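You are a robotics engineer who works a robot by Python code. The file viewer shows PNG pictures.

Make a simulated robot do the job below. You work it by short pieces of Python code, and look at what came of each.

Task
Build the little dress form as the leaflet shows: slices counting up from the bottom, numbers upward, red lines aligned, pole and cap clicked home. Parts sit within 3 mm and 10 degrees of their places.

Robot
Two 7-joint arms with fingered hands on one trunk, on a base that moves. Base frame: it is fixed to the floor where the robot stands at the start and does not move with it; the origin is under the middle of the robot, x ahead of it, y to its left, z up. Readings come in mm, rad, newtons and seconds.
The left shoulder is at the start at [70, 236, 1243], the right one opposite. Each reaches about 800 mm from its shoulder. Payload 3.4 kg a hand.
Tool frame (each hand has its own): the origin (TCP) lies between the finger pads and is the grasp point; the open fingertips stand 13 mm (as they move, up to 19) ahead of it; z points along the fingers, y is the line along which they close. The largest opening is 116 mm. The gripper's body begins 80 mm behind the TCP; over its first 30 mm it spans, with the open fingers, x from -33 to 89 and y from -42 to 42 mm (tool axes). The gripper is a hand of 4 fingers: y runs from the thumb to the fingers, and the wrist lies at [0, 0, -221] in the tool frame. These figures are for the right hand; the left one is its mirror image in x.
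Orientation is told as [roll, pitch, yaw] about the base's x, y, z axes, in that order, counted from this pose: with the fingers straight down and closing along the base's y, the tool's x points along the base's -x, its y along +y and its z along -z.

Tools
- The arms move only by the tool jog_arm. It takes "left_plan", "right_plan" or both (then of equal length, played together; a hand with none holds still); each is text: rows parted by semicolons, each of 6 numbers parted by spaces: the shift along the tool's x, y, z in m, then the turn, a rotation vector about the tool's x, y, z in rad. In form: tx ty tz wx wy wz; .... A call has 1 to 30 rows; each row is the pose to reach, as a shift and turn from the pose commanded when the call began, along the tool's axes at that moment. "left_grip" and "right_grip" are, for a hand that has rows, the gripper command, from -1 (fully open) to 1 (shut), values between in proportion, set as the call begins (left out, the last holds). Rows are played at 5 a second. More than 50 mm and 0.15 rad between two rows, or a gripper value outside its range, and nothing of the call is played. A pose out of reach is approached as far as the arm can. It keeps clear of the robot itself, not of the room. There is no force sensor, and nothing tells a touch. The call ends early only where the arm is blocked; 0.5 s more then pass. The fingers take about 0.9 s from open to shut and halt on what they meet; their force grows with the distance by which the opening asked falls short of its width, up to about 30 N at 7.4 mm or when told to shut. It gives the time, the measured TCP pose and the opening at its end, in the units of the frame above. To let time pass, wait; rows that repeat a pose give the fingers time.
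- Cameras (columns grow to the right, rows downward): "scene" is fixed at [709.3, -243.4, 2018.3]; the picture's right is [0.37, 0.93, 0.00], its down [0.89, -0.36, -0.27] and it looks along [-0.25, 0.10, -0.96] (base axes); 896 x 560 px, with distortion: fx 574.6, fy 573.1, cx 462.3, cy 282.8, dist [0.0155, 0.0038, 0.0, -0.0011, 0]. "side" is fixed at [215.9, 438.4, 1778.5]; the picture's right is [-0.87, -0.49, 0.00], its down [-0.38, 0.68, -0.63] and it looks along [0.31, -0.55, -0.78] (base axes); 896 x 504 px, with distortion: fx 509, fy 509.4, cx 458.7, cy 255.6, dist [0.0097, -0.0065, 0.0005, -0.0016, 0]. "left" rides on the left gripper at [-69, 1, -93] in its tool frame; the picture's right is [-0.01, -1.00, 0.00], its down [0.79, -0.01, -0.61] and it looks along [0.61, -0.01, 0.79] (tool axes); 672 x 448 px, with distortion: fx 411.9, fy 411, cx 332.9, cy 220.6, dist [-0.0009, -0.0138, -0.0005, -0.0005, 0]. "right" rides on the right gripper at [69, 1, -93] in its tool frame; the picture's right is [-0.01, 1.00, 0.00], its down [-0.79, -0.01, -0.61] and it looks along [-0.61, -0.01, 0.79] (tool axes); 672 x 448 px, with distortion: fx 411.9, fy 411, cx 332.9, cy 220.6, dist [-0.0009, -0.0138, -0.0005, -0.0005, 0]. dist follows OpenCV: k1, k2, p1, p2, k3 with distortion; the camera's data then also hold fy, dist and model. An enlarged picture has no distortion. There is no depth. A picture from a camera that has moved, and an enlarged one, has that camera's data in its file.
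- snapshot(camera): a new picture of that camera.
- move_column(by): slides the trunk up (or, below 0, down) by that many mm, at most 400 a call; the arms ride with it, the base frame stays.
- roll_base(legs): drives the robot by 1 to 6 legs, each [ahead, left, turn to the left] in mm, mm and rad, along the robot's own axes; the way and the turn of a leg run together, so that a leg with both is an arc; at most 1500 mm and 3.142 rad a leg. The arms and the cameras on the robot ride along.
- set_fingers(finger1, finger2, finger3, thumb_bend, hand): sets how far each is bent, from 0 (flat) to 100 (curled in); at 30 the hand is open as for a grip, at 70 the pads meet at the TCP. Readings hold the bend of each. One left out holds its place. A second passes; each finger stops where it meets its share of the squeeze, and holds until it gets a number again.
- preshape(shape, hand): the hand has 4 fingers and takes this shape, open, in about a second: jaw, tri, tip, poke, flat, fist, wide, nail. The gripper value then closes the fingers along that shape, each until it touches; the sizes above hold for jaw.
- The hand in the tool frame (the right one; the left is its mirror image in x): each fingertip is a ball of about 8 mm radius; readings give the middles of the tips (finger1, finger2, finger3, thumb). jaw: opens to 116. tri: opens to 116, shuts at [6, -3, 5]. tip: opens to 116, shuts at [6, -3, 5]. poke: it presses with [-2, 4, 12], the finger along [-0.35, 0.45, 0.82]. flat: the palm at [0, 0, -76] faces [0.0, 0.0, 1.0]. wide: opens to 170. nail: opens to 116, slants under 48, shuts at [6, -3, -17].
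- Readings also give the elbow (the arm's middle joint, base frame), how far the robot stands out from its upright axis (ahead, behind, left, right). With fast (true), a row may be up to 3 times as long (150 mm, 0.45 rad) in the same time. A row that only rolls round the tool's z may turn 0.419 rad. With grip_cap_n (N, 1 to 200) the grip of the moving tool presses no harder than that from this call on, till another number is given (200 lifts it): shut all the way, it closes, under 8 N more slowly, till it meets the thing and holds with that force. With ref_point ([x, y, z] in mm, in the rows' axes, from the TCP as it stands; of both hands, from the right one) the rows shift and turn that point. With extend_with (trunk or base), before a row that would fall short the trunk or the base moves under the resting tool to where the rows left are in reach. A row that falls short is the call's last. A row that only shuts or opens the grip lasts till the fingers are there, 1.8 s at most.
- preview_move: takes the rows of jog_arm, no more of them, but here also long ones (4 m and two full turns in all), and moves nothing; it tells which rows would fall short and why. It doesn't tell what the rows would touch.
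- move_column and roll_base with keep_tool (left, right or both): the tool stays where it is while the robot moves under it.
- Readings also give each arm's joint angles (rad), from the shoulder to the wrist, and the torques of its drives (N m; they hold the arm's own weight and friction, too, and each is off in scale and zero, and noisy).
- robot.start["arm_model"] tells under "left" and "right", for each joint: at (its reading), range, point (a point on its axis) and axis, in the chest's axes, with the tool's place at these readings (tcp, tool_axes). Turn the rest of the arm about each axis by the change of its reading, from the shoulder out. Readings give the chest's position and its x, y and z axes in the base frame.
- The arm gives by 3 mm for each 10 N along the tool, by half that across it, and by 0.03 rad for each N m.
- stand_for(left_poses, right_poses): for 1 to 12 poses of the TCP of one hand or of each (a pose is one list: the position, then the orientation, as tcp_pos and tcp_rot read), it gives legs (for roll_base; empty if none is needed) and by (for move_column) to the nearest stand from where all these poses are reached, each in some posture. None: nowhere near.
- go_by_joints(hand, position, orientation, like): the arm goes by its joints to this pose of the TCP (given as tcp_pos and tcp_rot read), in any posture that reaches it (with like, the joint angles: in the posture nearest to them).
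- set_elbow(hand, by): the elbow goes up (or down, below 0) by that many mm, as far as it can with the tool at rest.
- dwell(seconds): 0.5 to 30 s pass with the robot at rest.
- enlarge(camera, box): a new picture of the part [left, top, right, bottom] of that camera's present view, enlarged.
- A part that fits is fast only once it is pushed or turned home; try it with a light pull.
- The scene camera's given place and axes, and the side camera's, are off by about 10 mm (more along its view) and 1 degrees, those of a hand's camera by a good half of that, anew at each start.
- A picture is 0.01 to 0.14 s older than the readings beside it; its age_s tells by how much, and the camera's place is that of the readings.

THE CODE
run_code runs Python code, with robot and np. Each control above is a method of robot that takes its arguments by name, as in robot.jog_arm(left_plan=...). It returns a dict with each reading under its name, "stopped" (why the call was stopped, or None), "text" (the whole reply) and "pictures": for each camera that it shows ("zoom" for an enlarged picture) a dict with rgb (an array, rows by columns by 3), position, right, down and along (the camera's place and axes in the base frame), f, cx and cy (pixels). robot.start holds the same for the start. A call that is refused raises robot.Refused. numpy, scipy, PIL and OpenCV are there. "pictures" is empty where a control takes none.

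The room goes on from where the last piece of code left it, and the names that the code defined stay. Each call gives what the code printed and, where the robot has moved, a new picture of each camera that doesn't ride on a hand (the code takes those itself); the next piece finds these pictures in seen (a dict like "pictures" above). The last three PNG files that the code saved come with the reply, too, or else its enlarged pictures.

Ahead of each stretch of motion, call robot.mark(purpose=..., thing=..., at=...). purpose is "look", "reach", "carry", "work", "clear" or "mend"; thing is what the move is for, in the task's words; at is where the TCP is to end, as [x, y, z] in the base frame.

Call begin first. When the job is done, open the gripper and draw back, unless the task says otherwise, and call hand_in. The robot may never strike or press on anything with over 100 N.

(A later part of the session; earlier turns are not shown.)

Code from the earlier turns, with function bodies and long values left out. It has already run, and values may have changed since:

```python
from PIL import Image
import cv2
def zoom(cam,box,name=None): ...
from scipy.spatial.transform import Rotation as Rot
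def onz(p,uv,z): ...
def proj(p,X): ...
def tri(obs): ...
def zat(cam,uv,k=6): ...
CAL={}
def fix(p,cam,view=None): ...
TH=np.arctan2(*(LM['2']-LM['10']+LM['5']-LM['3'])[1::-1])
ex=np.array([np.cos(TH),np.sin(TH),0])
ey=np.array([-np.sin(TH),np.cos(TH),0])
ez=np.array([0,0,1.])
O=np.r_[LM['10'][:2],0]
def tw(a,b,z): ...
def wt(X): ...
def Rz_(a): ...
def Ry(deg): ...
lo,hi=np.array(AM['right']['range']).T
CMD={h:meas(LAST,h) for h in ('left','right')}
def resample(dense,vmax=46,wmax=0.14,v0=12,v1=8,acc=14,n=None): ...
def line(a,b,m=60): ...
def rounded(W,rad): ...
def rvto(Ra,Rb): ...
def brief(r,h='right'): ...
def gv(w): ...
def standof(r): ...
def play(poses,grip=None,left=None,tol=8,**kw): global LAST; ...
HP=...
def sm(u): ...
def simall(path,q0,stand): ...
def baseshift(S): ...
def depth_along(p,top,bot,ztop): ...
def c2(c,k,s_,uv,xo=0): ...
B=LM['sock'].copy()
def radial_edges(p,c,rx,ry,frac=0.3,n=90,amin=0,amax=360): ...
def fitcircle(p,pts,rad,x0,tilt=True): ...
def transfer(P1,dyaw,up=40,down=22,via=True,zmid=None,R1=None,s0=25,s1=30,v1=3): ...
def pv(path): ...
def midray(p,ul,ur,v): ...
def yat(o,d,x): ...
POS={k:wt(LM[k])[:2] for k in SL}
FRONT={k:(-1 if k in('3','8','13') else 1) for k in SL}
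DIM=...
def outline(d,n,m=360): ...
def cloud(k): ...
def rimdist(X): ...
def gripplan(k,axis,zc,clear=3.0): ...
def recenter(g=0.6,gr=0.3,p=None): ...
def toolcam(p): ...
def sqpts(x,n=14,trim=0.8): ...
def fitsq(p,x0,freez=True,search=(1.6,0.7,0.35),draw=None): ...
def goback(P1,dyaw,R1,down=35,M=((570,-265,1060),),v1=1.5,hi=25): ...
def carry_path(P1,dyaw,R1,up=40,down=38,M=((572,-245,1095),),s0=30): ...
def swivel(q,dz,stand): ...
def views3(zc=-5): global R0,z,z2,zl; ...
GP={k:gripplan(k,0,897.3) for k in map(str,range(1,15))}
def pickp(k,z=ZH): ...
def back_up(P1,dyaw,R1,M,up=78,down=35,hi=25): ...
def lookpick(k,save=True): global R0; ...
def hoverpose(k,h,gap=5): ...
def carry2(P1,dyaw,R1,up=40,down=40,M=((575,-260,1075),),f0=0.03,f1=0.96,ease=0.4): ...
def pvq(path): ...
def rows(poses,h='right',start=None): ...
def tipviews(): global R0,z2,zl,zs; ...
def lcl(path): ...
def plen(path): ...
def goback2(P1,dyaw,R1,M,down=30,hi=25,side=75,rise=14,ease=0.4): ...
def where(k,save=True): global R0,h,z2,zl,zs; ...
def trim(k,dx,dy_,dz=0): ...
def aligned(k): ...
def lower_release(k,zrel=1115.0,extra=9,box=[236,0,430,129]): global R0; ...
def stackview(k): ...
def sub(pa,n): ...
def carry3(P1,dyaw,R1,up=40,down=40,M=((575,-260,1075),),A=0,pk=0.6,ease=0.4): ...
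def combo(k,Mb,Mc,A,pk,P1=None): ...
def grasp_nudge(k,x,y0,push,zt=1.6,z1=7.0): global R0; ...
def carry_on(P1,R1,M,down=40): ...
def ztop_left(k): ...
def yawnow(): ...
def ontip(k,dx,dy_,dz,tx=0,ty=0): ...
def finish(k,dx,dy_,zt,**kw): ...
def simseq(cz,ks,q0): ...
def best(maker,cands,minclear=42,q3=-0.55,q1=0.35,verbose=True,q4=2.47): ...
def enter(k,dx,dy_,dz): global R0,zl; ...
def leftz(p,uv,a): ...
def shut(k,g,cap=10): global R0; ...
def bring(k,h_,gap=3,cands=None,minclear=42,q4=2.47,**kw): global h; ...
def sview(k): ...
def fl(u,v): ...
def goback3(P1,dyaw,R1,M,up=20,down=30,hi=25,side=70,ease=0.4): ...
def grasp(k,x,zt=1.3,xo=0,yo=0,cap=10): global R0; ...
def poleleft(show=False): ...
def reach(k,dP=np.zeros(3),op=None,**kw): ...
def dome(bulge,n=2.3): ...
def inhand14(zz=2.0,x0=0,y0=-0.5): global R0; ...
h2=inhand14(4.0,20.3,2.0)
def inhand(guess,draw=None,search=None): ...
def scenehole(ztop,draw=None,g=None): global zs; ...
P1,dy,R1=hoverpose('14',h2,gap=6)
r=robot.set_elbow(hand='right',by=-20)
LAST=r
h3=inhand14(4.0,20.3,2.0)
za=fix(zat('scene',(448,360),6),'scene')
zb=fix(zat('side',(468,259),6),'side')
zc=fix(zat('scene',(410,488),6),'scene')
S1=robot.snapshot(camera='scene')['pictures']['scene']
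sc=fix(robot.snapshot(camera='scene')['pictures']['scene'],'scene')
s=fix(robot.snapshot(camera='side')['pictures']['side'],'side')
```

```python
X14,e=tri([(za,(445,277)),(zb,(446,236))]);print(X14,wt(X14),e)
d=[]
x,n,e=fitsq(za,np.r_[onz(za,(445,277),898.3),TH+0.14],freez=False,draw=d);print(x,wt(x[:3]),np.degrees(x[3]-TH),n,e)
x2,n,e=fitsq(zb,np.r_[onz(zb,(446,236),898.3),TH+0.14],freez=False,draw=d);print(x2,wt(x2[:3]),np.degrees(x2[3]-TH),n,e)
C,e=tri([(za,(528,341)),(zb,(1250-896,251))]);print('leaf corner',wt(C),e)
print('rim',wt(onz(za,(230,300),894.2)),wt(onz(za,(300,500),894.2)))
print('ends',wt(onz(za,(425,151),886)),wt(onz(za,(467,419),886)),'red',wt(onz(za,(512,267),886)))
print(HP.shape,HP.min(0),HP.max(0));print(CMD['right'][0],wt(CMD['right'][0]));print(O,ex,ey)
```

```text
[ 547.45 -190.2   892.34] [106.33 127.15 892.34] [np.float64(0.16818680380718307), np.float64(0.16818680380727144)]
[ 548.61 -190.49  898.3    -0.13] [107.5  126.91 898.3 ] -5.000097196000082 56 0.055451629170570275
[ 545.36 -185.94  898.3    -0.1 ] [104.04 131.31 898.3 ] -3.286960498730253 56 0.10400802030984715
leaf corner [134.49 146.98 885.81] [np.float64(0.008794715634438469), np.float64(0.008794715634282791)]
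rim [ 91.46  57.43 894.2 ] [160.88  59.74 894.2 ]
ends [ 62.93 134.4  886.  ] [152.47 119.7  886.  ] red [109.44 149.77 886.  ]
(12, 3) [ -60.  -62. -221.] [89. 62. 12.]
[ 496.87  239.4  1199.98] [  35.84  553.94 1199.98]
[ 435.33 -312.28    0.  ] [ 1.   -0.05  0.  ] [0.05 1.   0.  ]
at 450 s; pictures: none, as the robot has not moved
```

```python
d=[]
for zz in (892.3,):
    x,n,e=fitsq(za,np.r_[onz(za,(444.8,277.7),zz),TH-0.165],freez=False,draw=d);print(x,wt(x[:3]),np.degrees(x[3]-TH),n,e)
    x2,n,e=fitsq(zb,np.r_[onz(zb,(446.7,236),zz),TH-0.165],freez=False,draw=d);print(x2,wt(x2[:3]),np.degrees(x2[3]-TH),n,e)
print(B, CAL)
zp=fix(zat('scene',(270,360),6),'scene');zq=fix(zat('side',(572,187),6),'side')
Image.fromarray(np.hstack([zp['rgb'][:504],zq['rgb'][:504]])).save('a.png')
zn=fix(zat('scene',(413,483),6),'scene');zm=fix(zat('side',(425,187),6),'side')
Image.fromarray(np.hstack([zn['rgb'][:504],zm['rgb'][:504]])).save('b.png')
Image.fromarray(np.hstack([d[0][:504,250:650],d[1][:504,250:650]])).save('c.png')
```

```text
[ 547.69 -190.24  892.3    -0.16] [106.57 127.12 892.3 ] -6.262411274427706 56 0.0879269593584456
[ 547.64 -190.26  892.3    -0.17] [106.52 127.1  892.3 ] -6.987484863459887 56 0.13266723189875515
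[498.56 261.37 917.5 ] {'scene': array([  3.42,  -1.11, -11.03,  14.07,  11.46, -14.03]), 'side': array([-3.15,  3.03, -4.48, -2.67, -0.21, -1.05]), 'right': array([-0.76, -3.65,  9.43, 10.37, -8.81, -3.11])}
at 450 s; pictures: a.png, b.png, c.png
```

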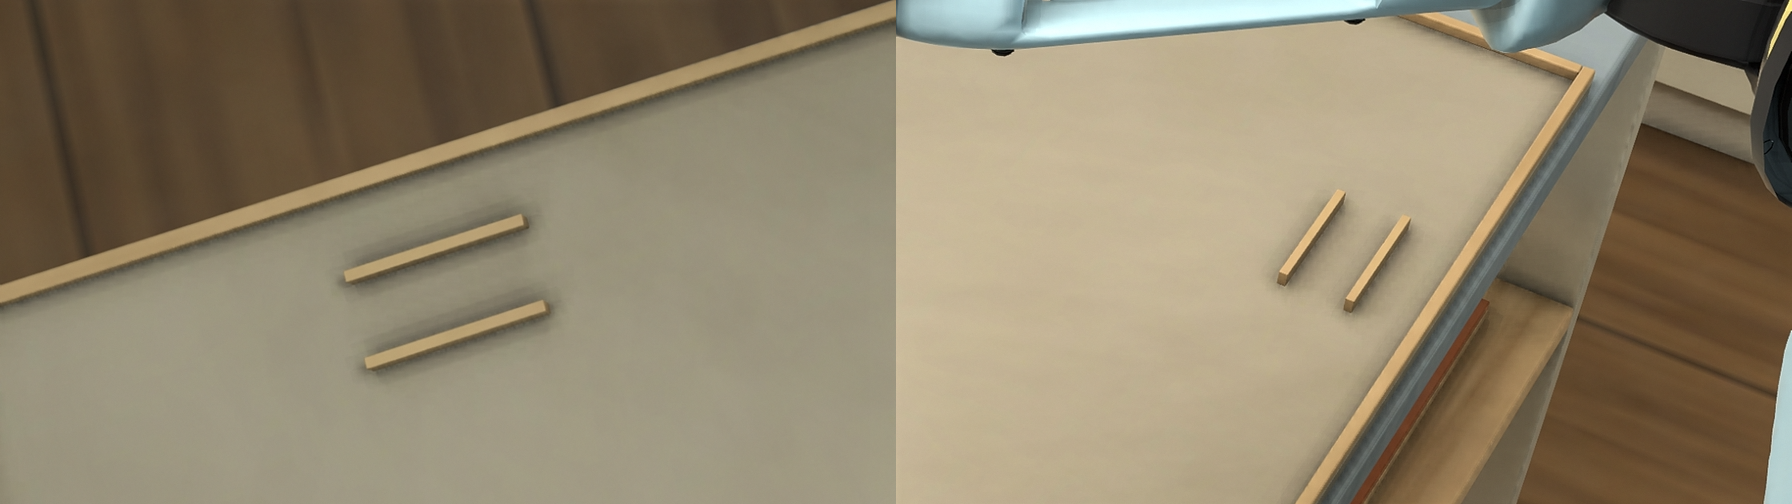

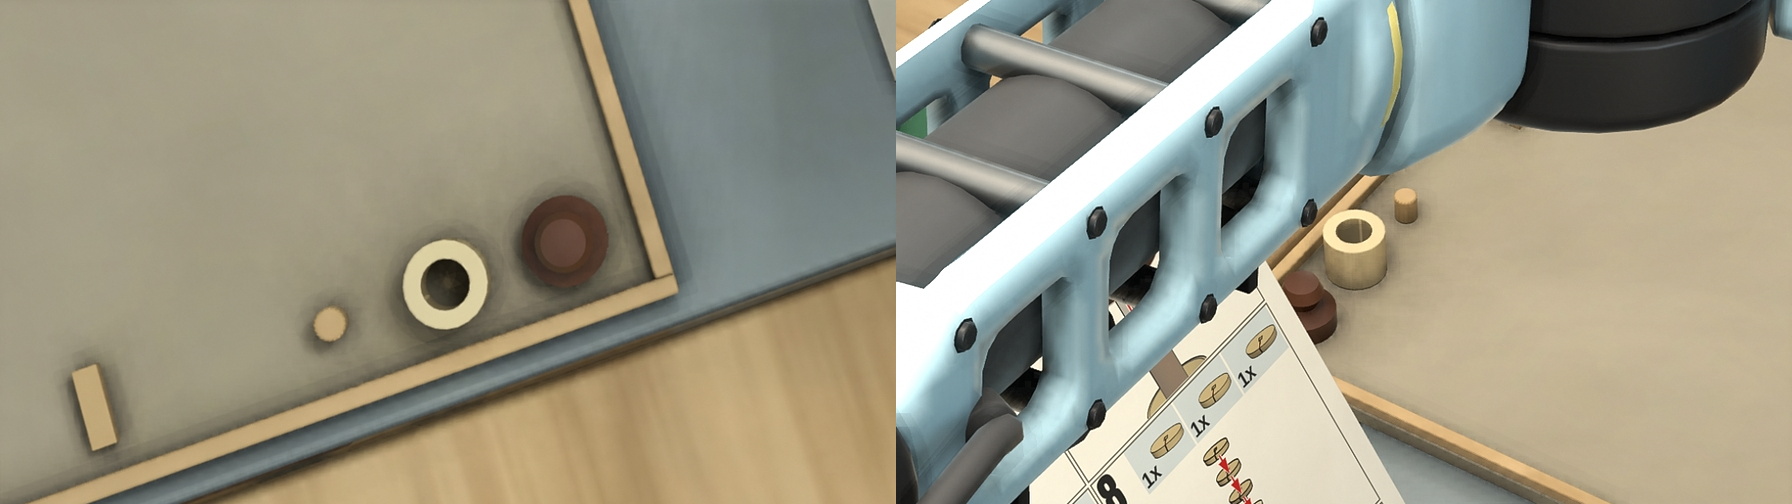

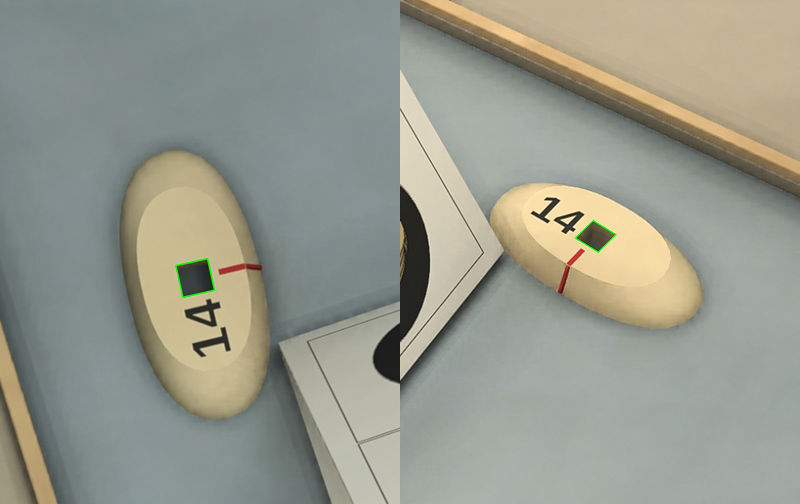

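```python
print('neck',wt(tri([(zn,(445,284)),(zm,(1354-896,231))])[0]),'knob',wt(tri([(zn,(562,243)),(zm,(1301-896,287))])[0]),'peg',wt(tri([(zn,(330,323)),(zm,(1406-896,195))])[0]))
print('rail',wt(tri([(zp,(524,219)),(zq,(1350-896,302))])[0]),wt(tri([(zp,(345,276)),(zq,(1408-896,217))])[0]))
z1_=fix(zat('scene',(870,345),6),'scene');z2_=fix(zat('side',(140,470),6),'side')
z3_=fix(zat('scene',(690,445),6),'scene');z4_=fix(zat('side',(225,320),6),'side')
Image.fromarray(np.hstack([z1_['rgb'][:504],z2_['rgb'][:504]])).save('a.png')
Image.fromarray(np.hstack([z3_['rgb'][:504],z4_['rgb'][:504]])).save('b.png')
print(HP)
```

```text
neck [306.    -5.68 909.51] knob [306.33  32.13 908.28] peg [305.68 -43.48 900.41]
rail [ -15.15 -175.21  893.57] [ -15.22 -235.31  893.95]
[[  19.   50.   12.]
 [ -19.   50.   12.]
 [  19.  -50.   12.]
 [ -19.  -50.   12.]
 [  19.   62.  -35.]
 [ -19.   62.  -35.]
 [  19.  -62.  -35.]
 [ -19.  -62.  -35.]
 [  89.   15.  -85.]
 [  89.  -15.  -85.]
 [ -60.    0. -120.]
 [   0.    0. -221.]]
at 450 s; pictures: a.png, b.png
```

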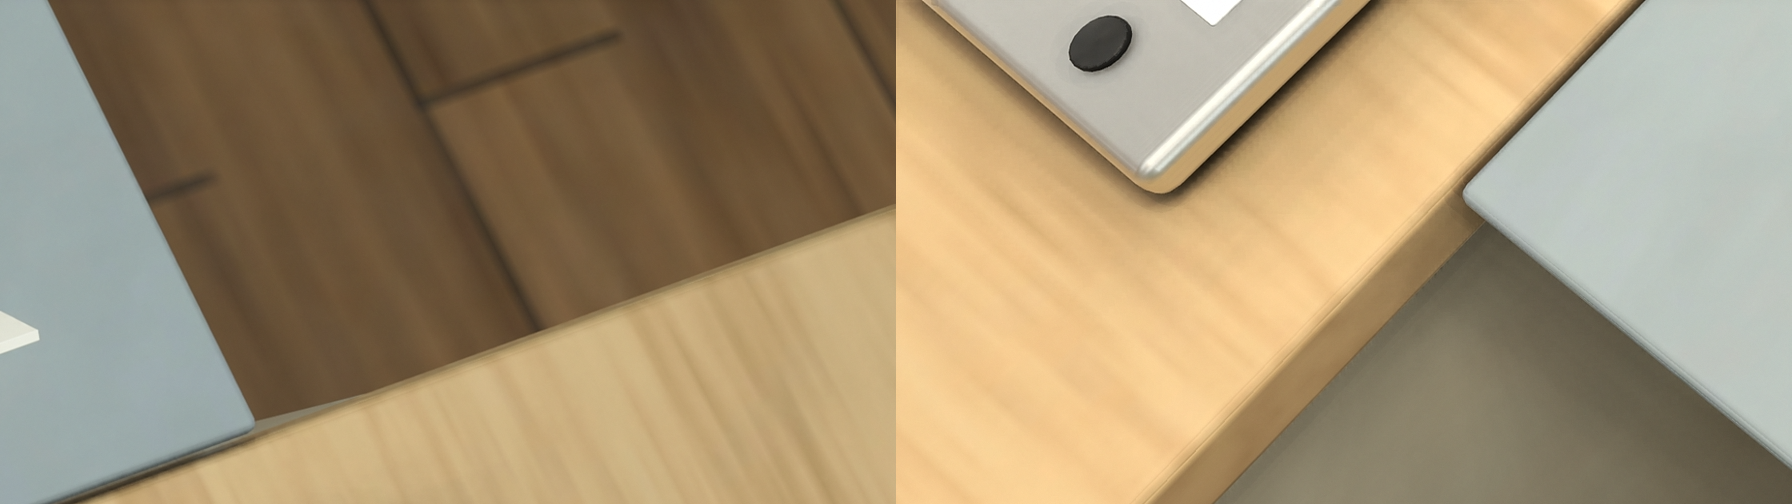

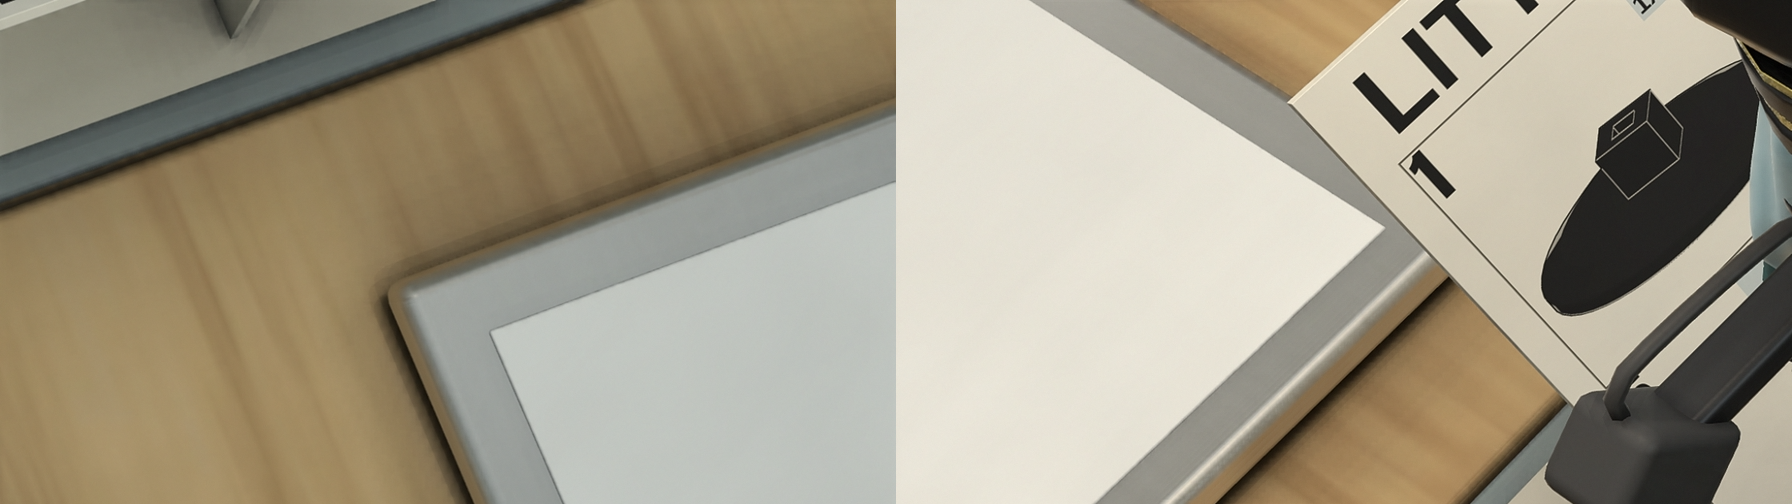

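```python
print('table corner',wt(tri([(z1_,(252,426)),(z2_,(1467-896,188))])[0]),'pad',wt(tri([(z3_,(490,331)),(z4_,(1385-896,228))])[0]))
# long axis of slice 14 from its top outline
pts=radial_edges(za,(443,278),57,93,frac=0.16,n=120);Wp=wt(onz(za,pts,892.3))[:,:2]
el=cv2.fitEllipse(Wp.astype(np.float32));print(el)
S14=tw(106.55,127.1,892.3);Y14=-7.5
def leaf_clear(X):
    a,b,z=wt(X).T
    a0,z0,a1,z1=134.,884.,287.,1146.
    u=np.clip(((a-a0)*(a1-a0)+(z-z0)*(z1-z0))/((a1-a0)**2+(z1-z0)**2),0,1)
    d=np.hypot(a-a0-u*(a1-a0),z-z0-u*(z1-z0));db=np.maximum(0,np.maximum(144-b,b-570))
    return np.hypot(d,db)
R1=Ry(180+Y14);P1=S14-R1@np.array([20,0.5,24.0])-2.7*ez
print(wt(P1),lcl([(P1,R1)]),lcl([(P1-21*ez,R1)]))
p,R=CMD['right']
for M in ([tw(20,330,1150),tw(60,130,1010)],[tw(30,380,1190),tw(50,130,1030)],[tw(20,400,1190),tw(55,140,1020)]):
    P,s_=rounded([p,p+6*ez-60*ey]+M+[P1+30*ez,P1],[40,160,160,30]);a=60;u=np.clip((s_-a)/(s_[-1]-a-25),0,1);u=0.6*u+0.4*(3*u*u-2*u**3)
    dy=-90+Y14;rvx=rvto(Rz_(np.radians(dy))@R,R1)
    pa=resample([(a,Rot.from_rotvec(rvx*k).as_matrix()@Rz_(np.radians(dy)*k)@R) for a,k in zip(P,u)],vmax=48,wmax=0.145,v0=9,v1=1.5,acc=10)
    Q,E=simall(pa,LAST['right_joint angles'],standof(LAST));print(len(pa),np.linalg.norm(rvx),pvq(pa),Q[-1].round(2),Q.min(0).round(2),Q.max(0).round(2),E.max())
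print(lo,hi)
```

```text
table corner [338.76 767.25 880.39] pad [425.73 517.32 902.42]
((105.14778900146484, 127.21985626220703), (37.00800323486328, 62.70022201538086), 80.19607543945312)
[ 86.79 130.21 913.6 ] 23.204507747097562 14.585654690044551
18 0.024434609527920537 (True, 23, 'every row is in reach\nright fingertips at the last pose, as now bent (base frame): [[543.0, -206.0, 908.0], [504.0, -206.0, 909.0], [513.0, -160.0, 909.0], [549.0, -164.0, 910.0]]') [ 1.13  1.74 -1.89  2.21 -2.02  0.94  0.15] [ 1.13  0.35 -1.89  1.06 -2.02  0.94 -1.41] [ 1.66  1.92 -1.35  2.48 -1.5   1.82  0.15] 0.010001303312780303
18 0.024434609527920537 (True, 23, 'every row is in reach\nright fingertips at the last pose, as now bent (base frame): [[543.0, -206.0, 908.0], [504.0, -206.0, 909.0], [513.0, -160.0, 909.0], [549.0, -164.0, 910.0]]') [ 1.15  1.74 -1.91  2.21 -2.02  0.94  0.15] [ 1.15  0.35 -1.91  1.06 -2.02  0.94 -1.41] [ 1.66  1.94 -1.34  2.5  -1.48  1.83  0.15] 0.3166548266032938
18 0.024434609527920537 (True, 23, 'every row is in reach\nright fingertips at the last pose, as now bent (base frame): [[543.0, -206.0, 908.0], [504.0, -206.0, 909.0], [513.0, -160.0, 909.0], [549.0, -164.0, 910.0]]') [ 1.13  1.74 -1.89  2.21 -2.02  0.93  0.15] [ 1.13  0.35 -1.89  1.06 -2.02  0.93 -1.41] [ 1.66  1.91 -1.34  2.47 -1.49  1.82  0.15] 0.010038125733680164
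[-1.15 -0.4  -2.57  0.03 -2.86 -2.01 -3.  ] [2.97 2.57 2.57 2.51 2.86 2.01 3.  ]
at 450 s; pictures: scene, side
```

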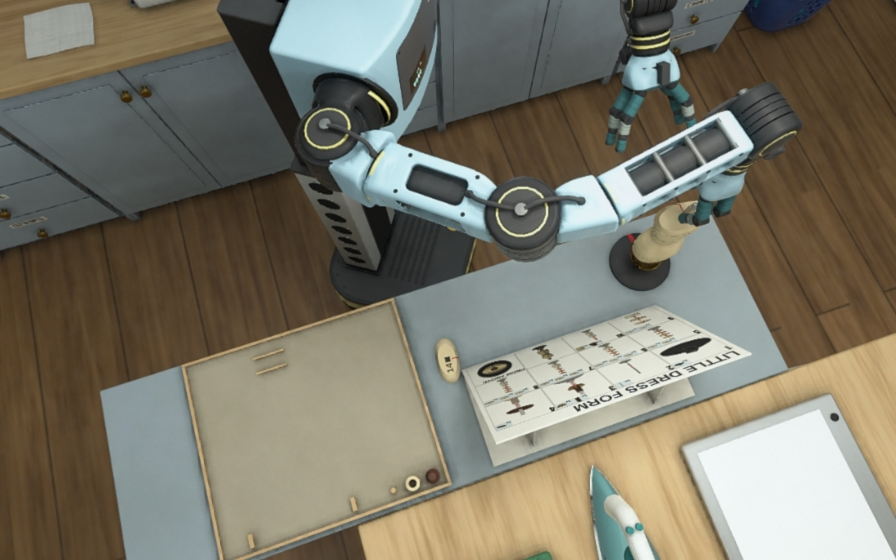

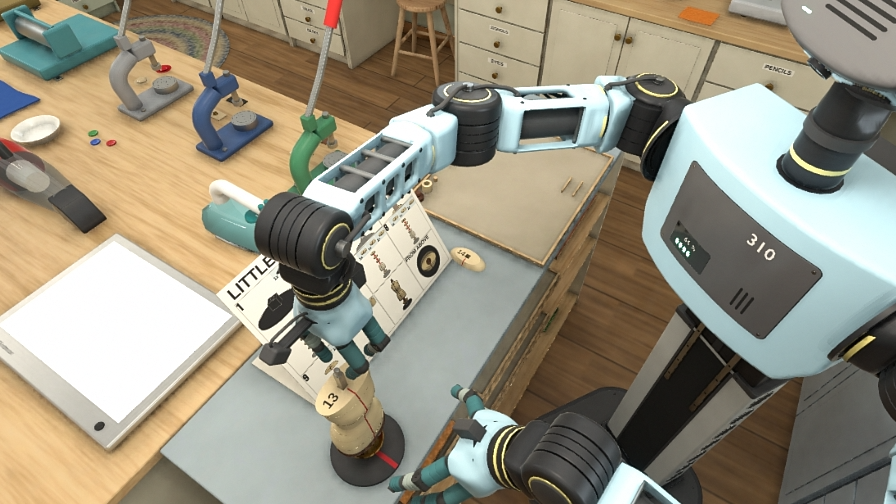

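```python
Y14=-8.0;R1=Ry(180+Y14);P1=S14-R1@np.array([20,0.5,24.0])-2.7*ez
p,R=CMD['right'];M=[tw(60,340,1170),tw(86,130,1020)]
P,s_=rounded([p,p+6*ez-60*ey]+M+[P1+30*ez,P1],[40,160,160,30]);a=60;u=np.clip((s_-a)/(s_[-1]-a-25),0,1);u=0.6*u+0.4*(3*u*u-2*u**3)
dy=-90+Y14;rvx=rvto(Rz_(np.radians(dy))@R,R1)
pa=resample([(a,Rot.from_rotvec(rvx*k).as_matrix()@Rz_(np.radians(dy)*k)@R) for a,k in zip(P,u)],vmax=48,wmax=0.145,v0=9,v1=1.5,acc=10)
Q,E=simall(pa,LAST['right_joint angles'],standof(LAST));ok=pvq(pa);print(len(pa),ok[:2],Q.max(0).round(2),E.max())
assert ok[0] and Q[:,3].max()<2.46
robot.mark(purpose='mend',thing='slice 14',at=[float(v) for v in P1])
r=play(pa,grip=gv(47));print(r['text'])
R0=robot.snapshot(camera='right')['pictures']['right'];Image.fromarray(R0['rgb']).save('a.png')
x=inhand14(24,20,0.5);d=[]
z=toolcam(zat('right',proj(toolcam(R0),x[:3]),3));x,n,e=fitsq(z,x,search=(0.7,0.35),draw=d);print(x,np.degrees(x[3]));Image.fromarray(d[0]).save('b.png')
```

```text
18 (True, 23) [ 1.66  1.92 -1.34  2.4  -1.5   1.82  0.16] 0.009431430232247443
right t 455.0 stop None pos [ 527.2 -184.5  914.5] err [-0.91  1.57  0.9 ] rerr [0.19 0.08 0.14] open 46.5 q [ 1.06  1.74 -1.81  2.22 -2.01  0.94  0.17] chest z 1322.3
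clock: 455.0
left_tcp_pos: [342.3, 267.8, 1146.8]
left_tcp_rot: [0.0, 0.696, 3.093]
left_opening: 115.8
left_shape: jaw
left_bend: [30.0, 30.0, 30.0, 30.0]
left_fingertips: [[-18.8, 66.4, 5.0], [19.9, 66.2, 5.0], [19.3, -66.5, 5.3], [-18.7, -65.9, 4.3]]
left_joint angles: [1.286, 0.733, -1.262, 1.902, -1.831, 1.056, 1.719]
left_joint torques: [10.5, 0.27, 5.79, 1.28, -0.04, -0.52, -0.06]
left_elbow: [-102.7, 296.9, 1269.4]
right_tcp_pos: [527.2, -184.5, 914.5]
right_tcp_rot: [-0.003, -0.002, 2.958]
right_opening: 46.5
right_shape: jaw
right_bend: [54.0, 54.0, 54.0, 54.0]
right_fingertips: [[18.7, 31.8, 5.5], [-19.3, 31.4, 4.7], [-19.0, -30.7, 5.2], [18.1, -31.3, 4.4]]
right_joint angles: [1.059, 1.738, -1.812, 2.22, -2.011, 0.937, 0.171]
right_joint torques: [2.42, 3.62, 3.73, 1.55, -0.1, 0.05, 0.01]
right_elbow: [498.9, -425.6, 1323.4]
right joints allow a turn about the tool's z of: [2.793, -3.142]
trunk travel left (down, up): [-830.0, 110.0]
robot x, y, heading: [57.6, -165.9, 0.945]
stands out: [599.0, 263.0, 467.0, 575.0]
chest position: [57.0, -165.4, 1322.3]
chest axes: [[0.5865, 0.81, -0.002], [-0.81, 0.5865, 0.0009], [0.0019, 0.0011, 1.0]]
in hand [20.95  1.73 22.14] yaw -2.8 56 0.007
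[20.96  1.73 22.12 -0.05] -2.8119199260869028
at 455 s; pictures: scene, side, a.png, b.png
```

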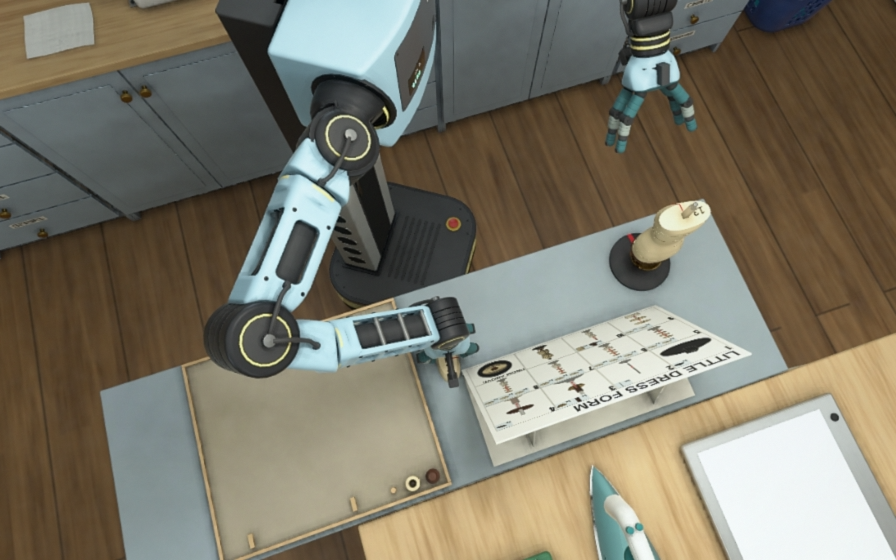

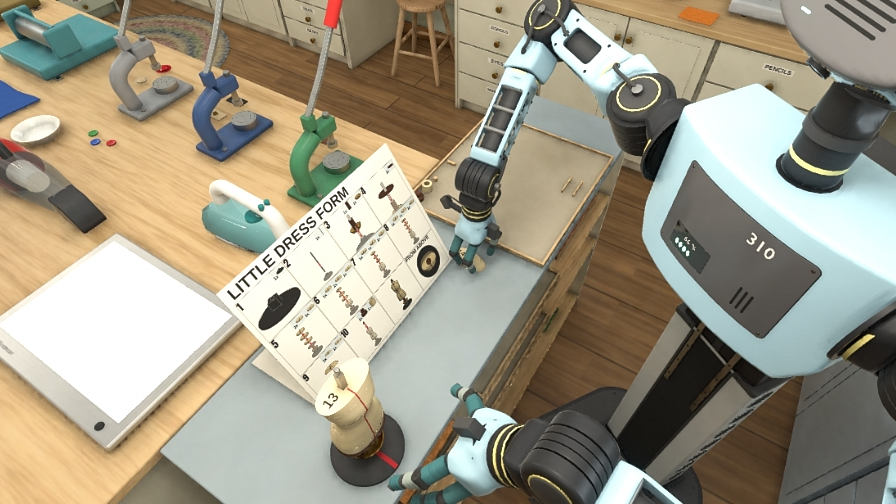

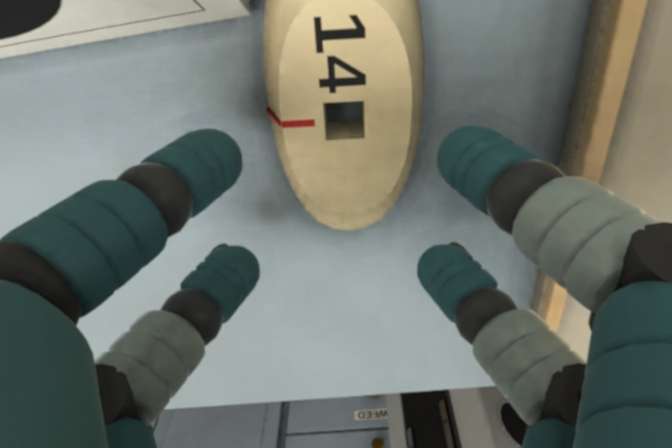

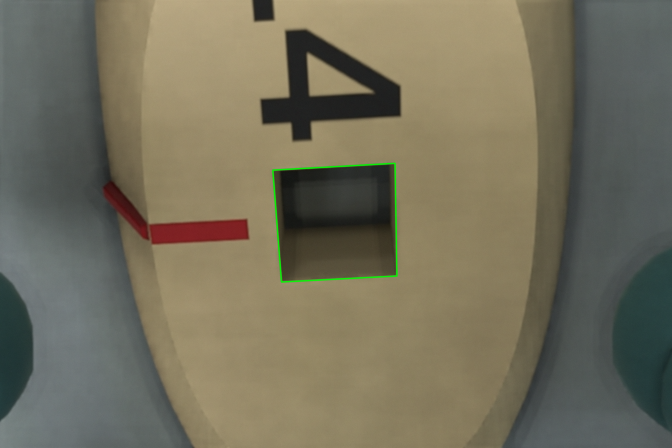

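```python
def toward(x,want,yaw=True):
    p,R=CMD['right'];Rn=R@Rz_(x[3] if yaw else 0);return p+R@x[:3]-Rn@np.array(want,float),Rn
t=toward(x,[19.6,0.3,2.7]);print(wt(t[0]))
robot.mark(purpose='reach',thing='slice 14',at=[float(v) for v in t[0]])
r=play([(t[0]+14*ez,t[1]),(t[0]+7.5*ez,t[1]),(t[0]+2.5*ez,t[1]),(t[0]+0.4*ez,t[1]),t],grip=gv(47))
x=inhand14(2.7,19.6,0.3);print(r['right_fingertips'],r['right_bend'],r['right_joint torques']);Image.fromarray(R0['rgb']).save('a.png')
```

```text
[ 87.84 127.82 894.18]
right t 456.4 stop None pos [ 529.7 -186.5  896.1] err [0.68 2.18 1.92] rerr [ 0.09  0.22 -0.09] open 46.5 q [ 1.03  1.69 -1.83  2.17 -2.04  0.89  0.14] chest z 1322.3
in hand [19.03  1.1   3.94] yaw -0.27 56 0.007
[[18.7, 31.8, 5.5], [-19.3, 31.4, 4.7], [-19.0, -30.7, 5.2], [18.1, -31.3, 4.4]] [54.0, 54.0, 54.0, 54.0] [2.28, 4.03, 3.57, 1.21, -0.01, -0.01, 0.01]
at 456 s; pictures: scene, side, a.png
```

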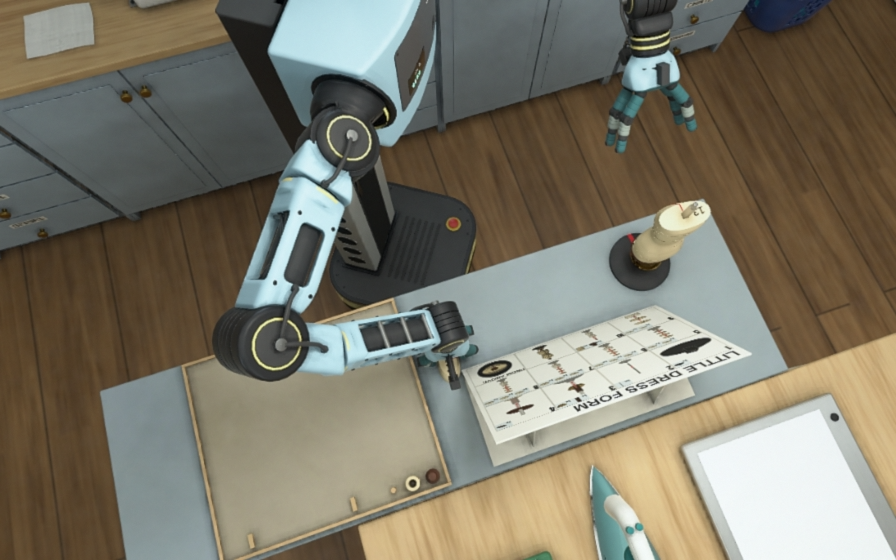

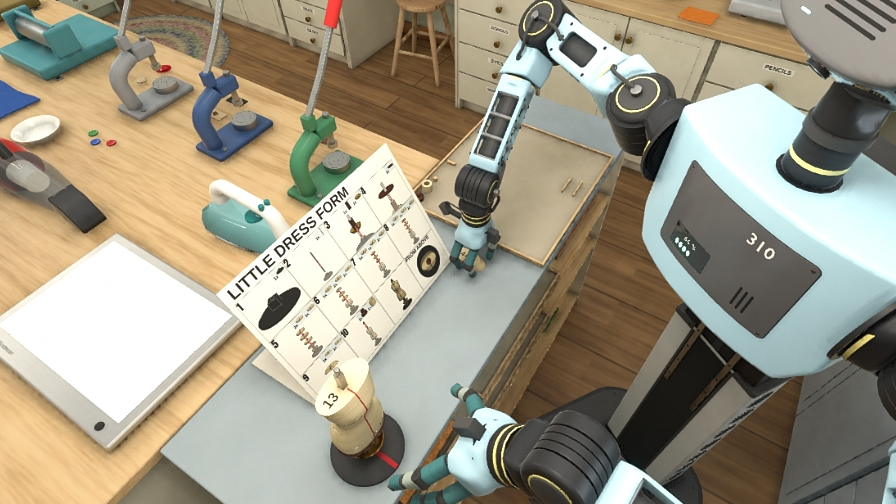

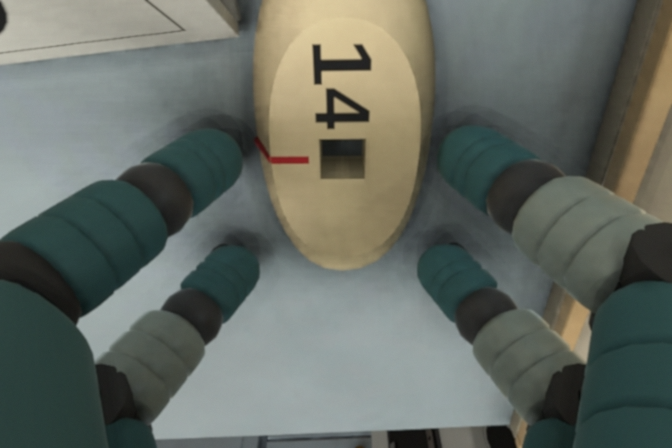

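```python
t=toward(x,[19.5,0.7,2.65],yaw=False)
robot.mark(purpose='reach',thing='slice 14',at=[float(v) for v in t[0]])
r=play([t],grip_cap_n=30)
x=inhand14(2.7,19.5,0.7);print(r['right_fingertips'],r['right_bend'],r['right_joint torques'])
if x[2]<3.1:
    r=robot.set_fingers(finger1=66,finger2=58.2,finger3=60.3,thumb_bend=59,hand='right');LAST=r
    print(r['right_fingertips'],r['right_bend'],r['right_joint torques'],r['right_tcp_pos'])
    x=inhand14(2.7,19.5,0.7)
Image.fromarray(R0['rgb']).save('a.png')
```

```text
right t 457.1 stop None pos [ 528.7 -188.6  894.2] err [0.21 0.4  1.31] rerr [ 0.09  0.22 -0.09] open 46.5 q [ 1.03  1.69 -1.84  2.17 -2.04  0.88  0.15] chest z 1322.3
in hand [19.32  0.04  2.79] yaw -0.26 56 0.006
[[18.7, 31.8, 5.5], [-19.3, 31.4, 4.7], [-19.0, -30.7, 5.2], [18.1, -31.3, 4.4]] [54.0, 54.0, 54.0, 54.0] [2.22, 4.01, 3.08, 1.86, -0.08, -0.02, 0.02]
[[19.3, 26.2, 7.5], [-19.6, 26.0, 5.1], [-19.0, -22.9, 4.8], [18.1, -23.3, 4.2]] [57.0, 58.0, 60.0, 59.0] [1.49, 4.09, 2.25, 1.14, 0.02, 0.03, 0.0] [528.3, -186.2, 897.1]
in hand [20.33  0.58  3.85] yaw -0.5 56 0.024
at 459 s; pictures: scene, side, a.png
```

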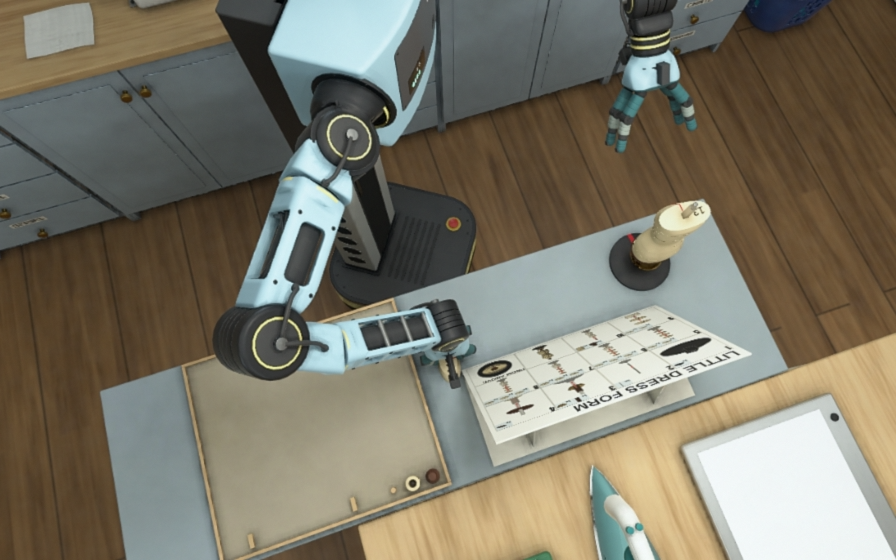

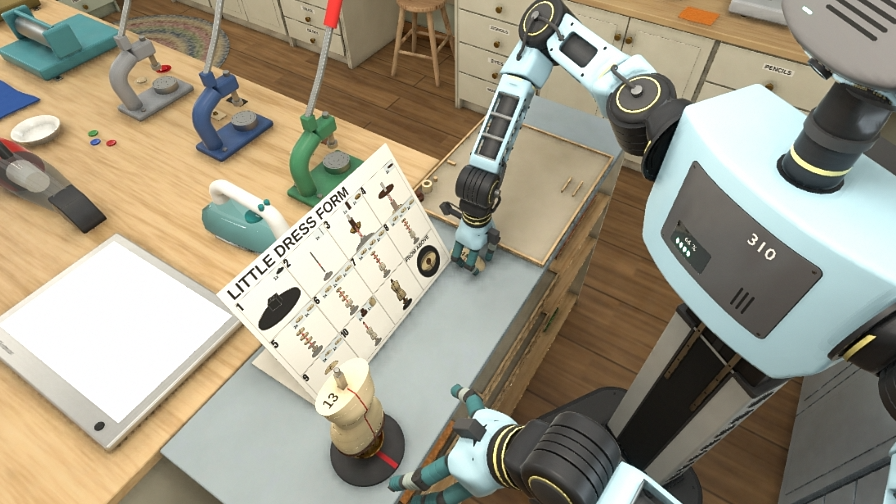

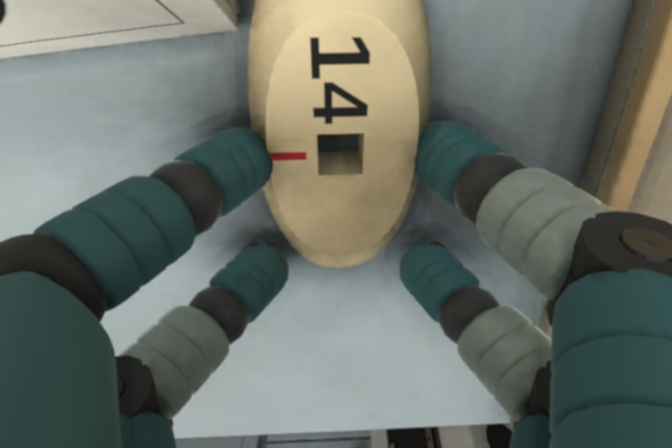

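```python
p,R=CMD['right'];t=(p+12*ez,R)
robot.mark(purpose='carry',thing='slice 14',at=[float(v) for v in t[0]])
r=play([(p+k*ez,R) for k in (1,3,6,9,11,12)])
print(r['right_fingertips'],r['right_bend'],r['right_joint torques'])
x=inhand14(4,20,0.6);Image.fromarray(R0['rgb']).save('a.png')
```

```text
right t 460.1 stop None pos [ 527.3 -186.4  905.6] err [-1.19  2.6   0.71] rerr [ 0.19  0.15 -0.2 ] open 19.0 q [ 1.03  1.72 -1.81  2.2  -2.02  0.92  0.14] chest z 1321.9
[[19.2, 9.6, 5.1], [-19.6, 26.0, 5.1], [-19.0, -22.9, 4.8], [18.5, -24.6, 4.7]] [68.0, 58.0, 60.0, 60.0] [2.39, 3.63, 3.8, 1.19, -0.14, -0.13, -0.01]
in hand [19.77 -5.46 13.79] yaw 9.54 25 0.006
at 460 s; pictures: scene, side, a.png
```

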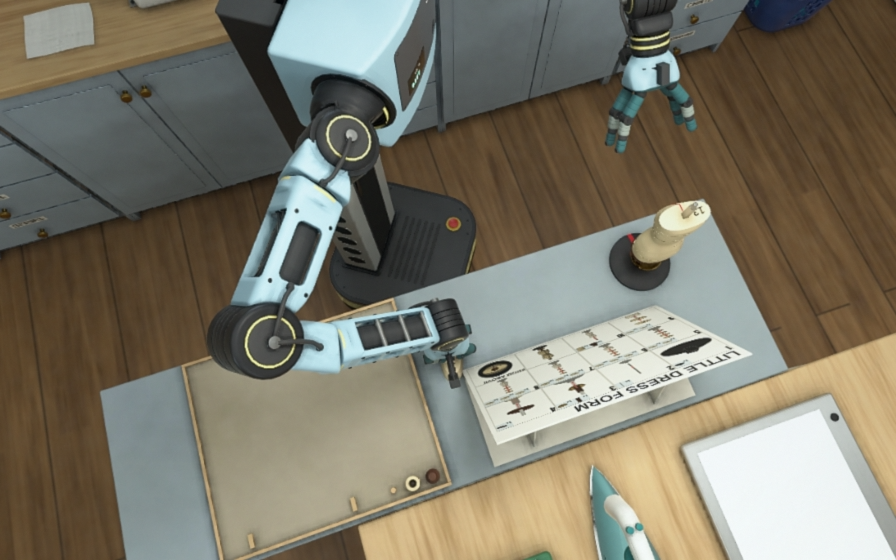

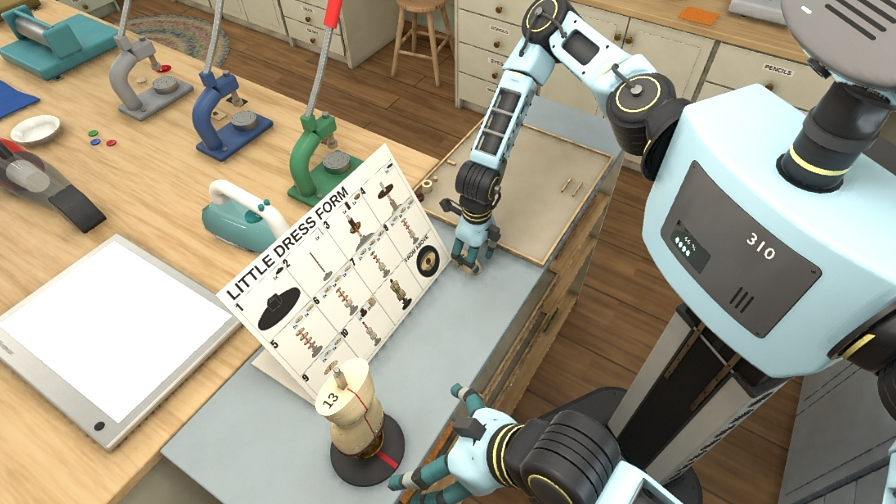

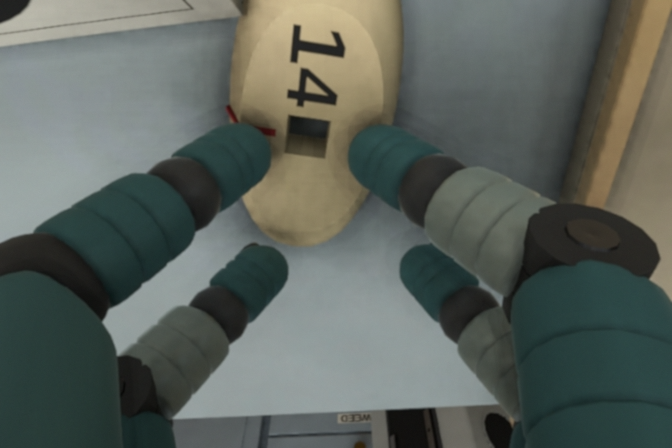

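```python
import linecache
ks=[k for k in linecache.cache if not k.startswith('/')]
print(len(ks),ks[-3:])
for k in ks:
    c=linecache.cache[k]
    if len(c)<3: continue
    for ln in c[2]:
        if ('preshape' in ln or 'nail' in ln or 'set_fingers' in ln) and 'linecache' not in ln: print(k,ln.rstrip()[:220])
```

```text
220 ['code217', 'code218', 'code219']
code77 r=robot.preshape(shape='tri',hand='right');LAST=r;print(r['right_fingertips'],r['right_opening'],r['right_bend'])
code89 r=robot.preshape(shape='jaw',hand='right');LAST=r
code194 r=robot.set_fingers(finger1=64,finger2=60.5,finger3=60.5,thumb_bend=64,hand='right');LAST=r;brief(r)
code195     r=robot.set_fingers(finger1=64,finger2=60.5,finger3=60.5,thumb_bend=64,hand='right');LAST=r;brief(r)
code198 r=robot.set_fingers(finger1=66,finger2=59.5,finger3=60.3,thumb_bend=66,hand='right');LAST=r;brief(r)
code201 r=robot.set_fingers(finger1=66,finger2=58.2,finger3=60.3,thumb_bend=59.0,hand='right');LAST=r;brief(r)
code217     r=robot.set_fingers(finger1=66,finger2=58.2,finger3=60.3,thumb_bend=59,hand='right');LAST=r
at 460 s; pictures: none, as the robot has not moved
```

```python
x0=x.copy();p,R=CMD['right']
t=toward(x,[14,0,30]);print(wt(t[0]),lcl([t]))
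robot.mark(purpose='mend',thing='slice 14',at=[float(v) for v in t[0]])
r=play([(p+4*ez,R),(p+10*ez,R)]+[line((p+10*ez,R),t,3)[1],t])
r=robot.preshape(shape='nail',hand='right');LAST=r;print(r['right_fingertips'],r['right_bend'],r['right_opening'])
x=inhand14(30,14,0);A_=R0['rgb'].copy();Image.fromarray(A_).save('a.png')
z=zoom('side',[430,210,530,290]);Image.fromarray(z['rgb']).save('b.png')
```

```text
[ 93.97 134.68 921.1 ] 20.380069744226486
right t 461.6 stop None pos [ 535.6 -179.8  921.9] err [0.14 2.31 0.8 ] rerr [-0.03 -0.11  0.22] open 15.8 q [ 1.06  1.74 -1.77  2.21 -1.98  0.96  0.27] chest z 1321.9
[[19.4, 64.3, 6.1], [-19.7, 65.2, 6.5], [-18.4, -65.0, 6.0], [18.6, -64.8, 4.8]] [31.0, 31.0, 31.0, 29.0] 115.9
in hand [17.85 -5.65 29.73] yaw 8.09 22 0.01
at 462 s; pictures: scene, side, a.png, b.png
```

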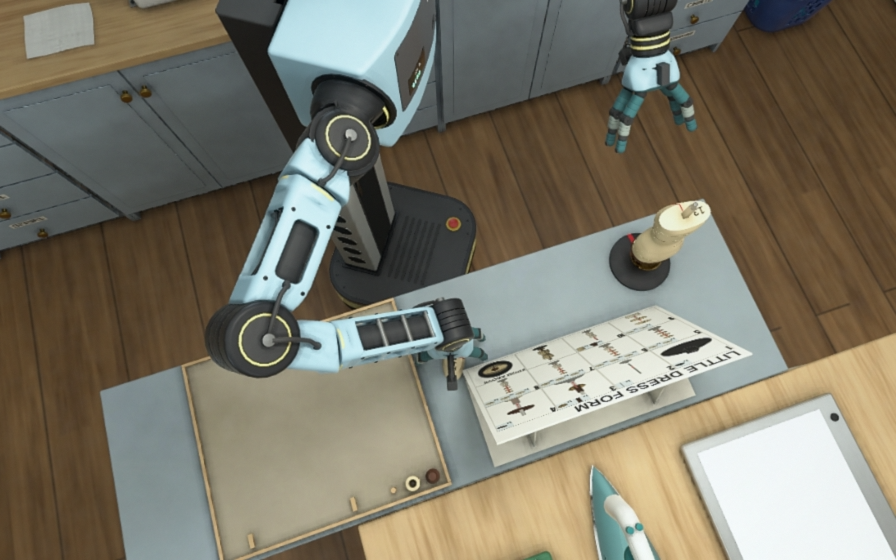

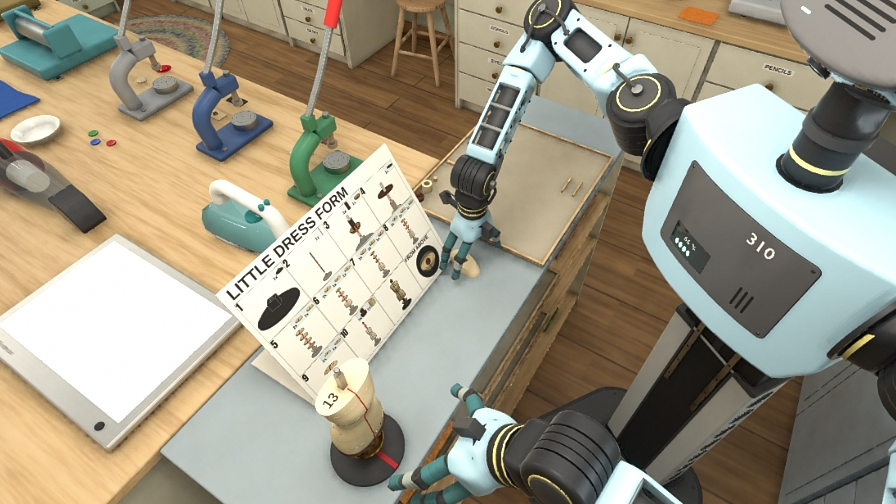

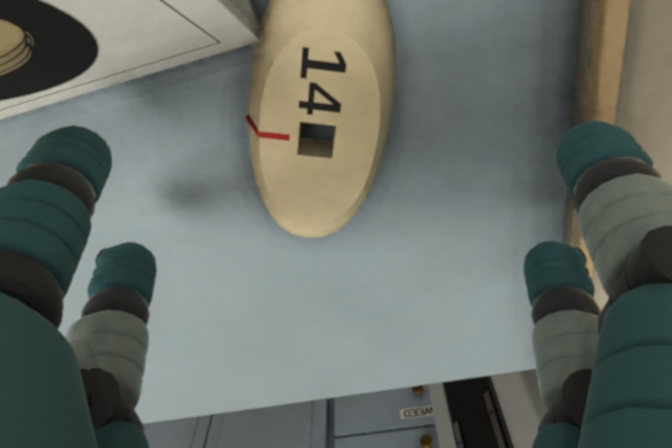

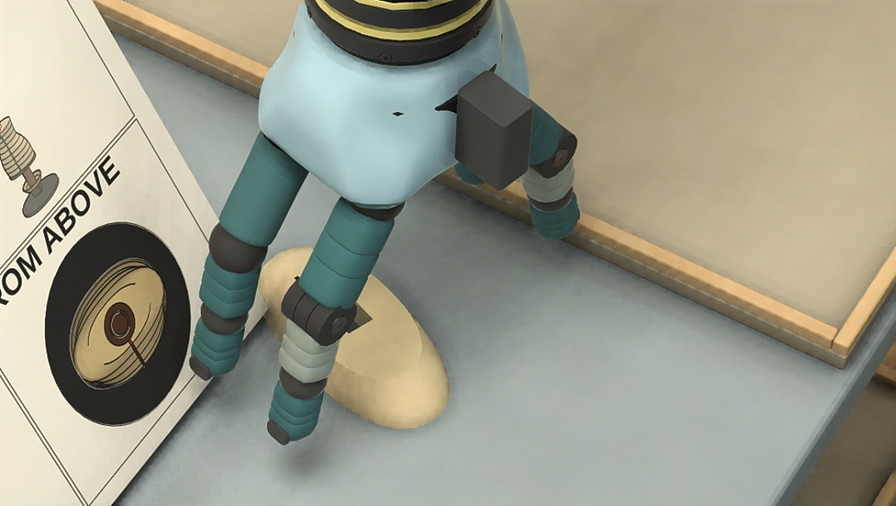

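```python
def hole14(zz,x0,y0,yaws=(0,),span=4,new=True,draw=None):
    global R0
    if new: R0=robot.snapshot(camera='right')['pictures']['right']
    tc=toolcam(R0)
    z=toolcam(zat('right',np.round(proj(tc,np.array([x0,y0,zz]))).astype(int),4.0));best_=None
    for yw in yaws:
      for gx in x0+np.arange(-span,span+.1,1.0):
        for gy in y0+np.arange(-span,span+.1,1.0):
          try: x,n,e=fitsq(z,np.array([gx,gy,zz,np.radians(yw)]),search=(1.2,0.7,0.35))
          except Exception: continue
          if best_ is None or (n,-e)>best_[0]: best_=((n,-e),x)
    x,n,e=fitsq(z,best_[1],search=(0.7,0.35),draw=draw);print('in hand',x[:3],'yaw',round(np.degrees(x[3]),2),n,round(e,3));return x
g=onz(toolcam(R0),(316,139),30);print(g)
x=hole14(30,g[0],g[1],yaws=(3,),span=1)
t=toward(x,[10,0,28]);print(wt(t[0]),lcl([t]),np.degrees(np.arctan2(t[1][1,0],t[1][0,0])-TH))
assert lcl([t])>12
robot.mark(purpose='reach',thing='slice 14',at=[float(v) for v in t[0]])
L_=line(CMD['right'],t,4)
r=play(L_[1:]+[t],grip=gv(48),grip_cap_n=8);print(r['right_fingertips'],r['right_bend'],r['right_opening'])
x=hole14(28,10,0,span=3);Image.fromarray(R0['rgb']).save('a.png')
z=zoom('side',[430,210,530,290]);Image.fromarray(z['rgb']).save('b.png')
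```

```text
[11.93 -6.55 30.  ]
in hand [11.62 -6.5  29.64] yaw 7.26 56 0.006
[ 97.59 141.76 919.46] 11.894141312118943 -21.989702540997158
Traceback (most recent call last):
  File "code222", line 17, in <module>
    assert lcl([t])>12
           ^^^^^^^^^^^
AssertionError
at 462 s; pictures: 1236_zoom.png
```

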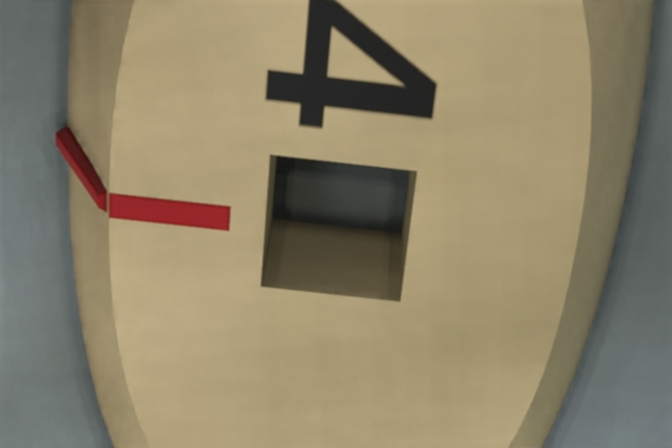

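```python
robot.mark(purpose='reach',thing='slice 14',at=[float(v) for v in t[0]])
L_=line(CMD['right'],t,21)
r=play([L_[1],L_[4],L_[10],L_[17],t],grip=gv(48),grip_cap_n=8);print(r['right_fingertips'],r['right_bend'],r['right_opening'])
x=hole14(28,10,0,span=3);Image.fromarray(R0['rgb']).save('a.png')
z=zoom('side',[430,210,530,290]);Image.fromarray(z['rgb']).save('b.png')
z=zoom('scene',[400,310,520,400]);Image.fromarray(z['rgb']).save('c.png')
```

```text
right t 464.1 stop None pos [ 538.4 -172.   920.5] err [-1.    3.21  1.04] rerr [ 0.36 -0.04  0.04] open 51.3 q [ 1.06  1.71 -1.76  2.19 -1.96  0.97  0.39] chest z 1321.9
[[18.5, 31.7, -10.1], [-19.2, 30.9, -9.9], [-18.4, -32.4, -10.2], [19.3, -29.3, -12.3]] [55.0, 56.0, 55.0, 48.0] 51.3
in hand [10.19  0.61 28.82] yaw -0.09 56 0.007
at 464 s; pictures: scene, side, a.png, b.png, c.png
```

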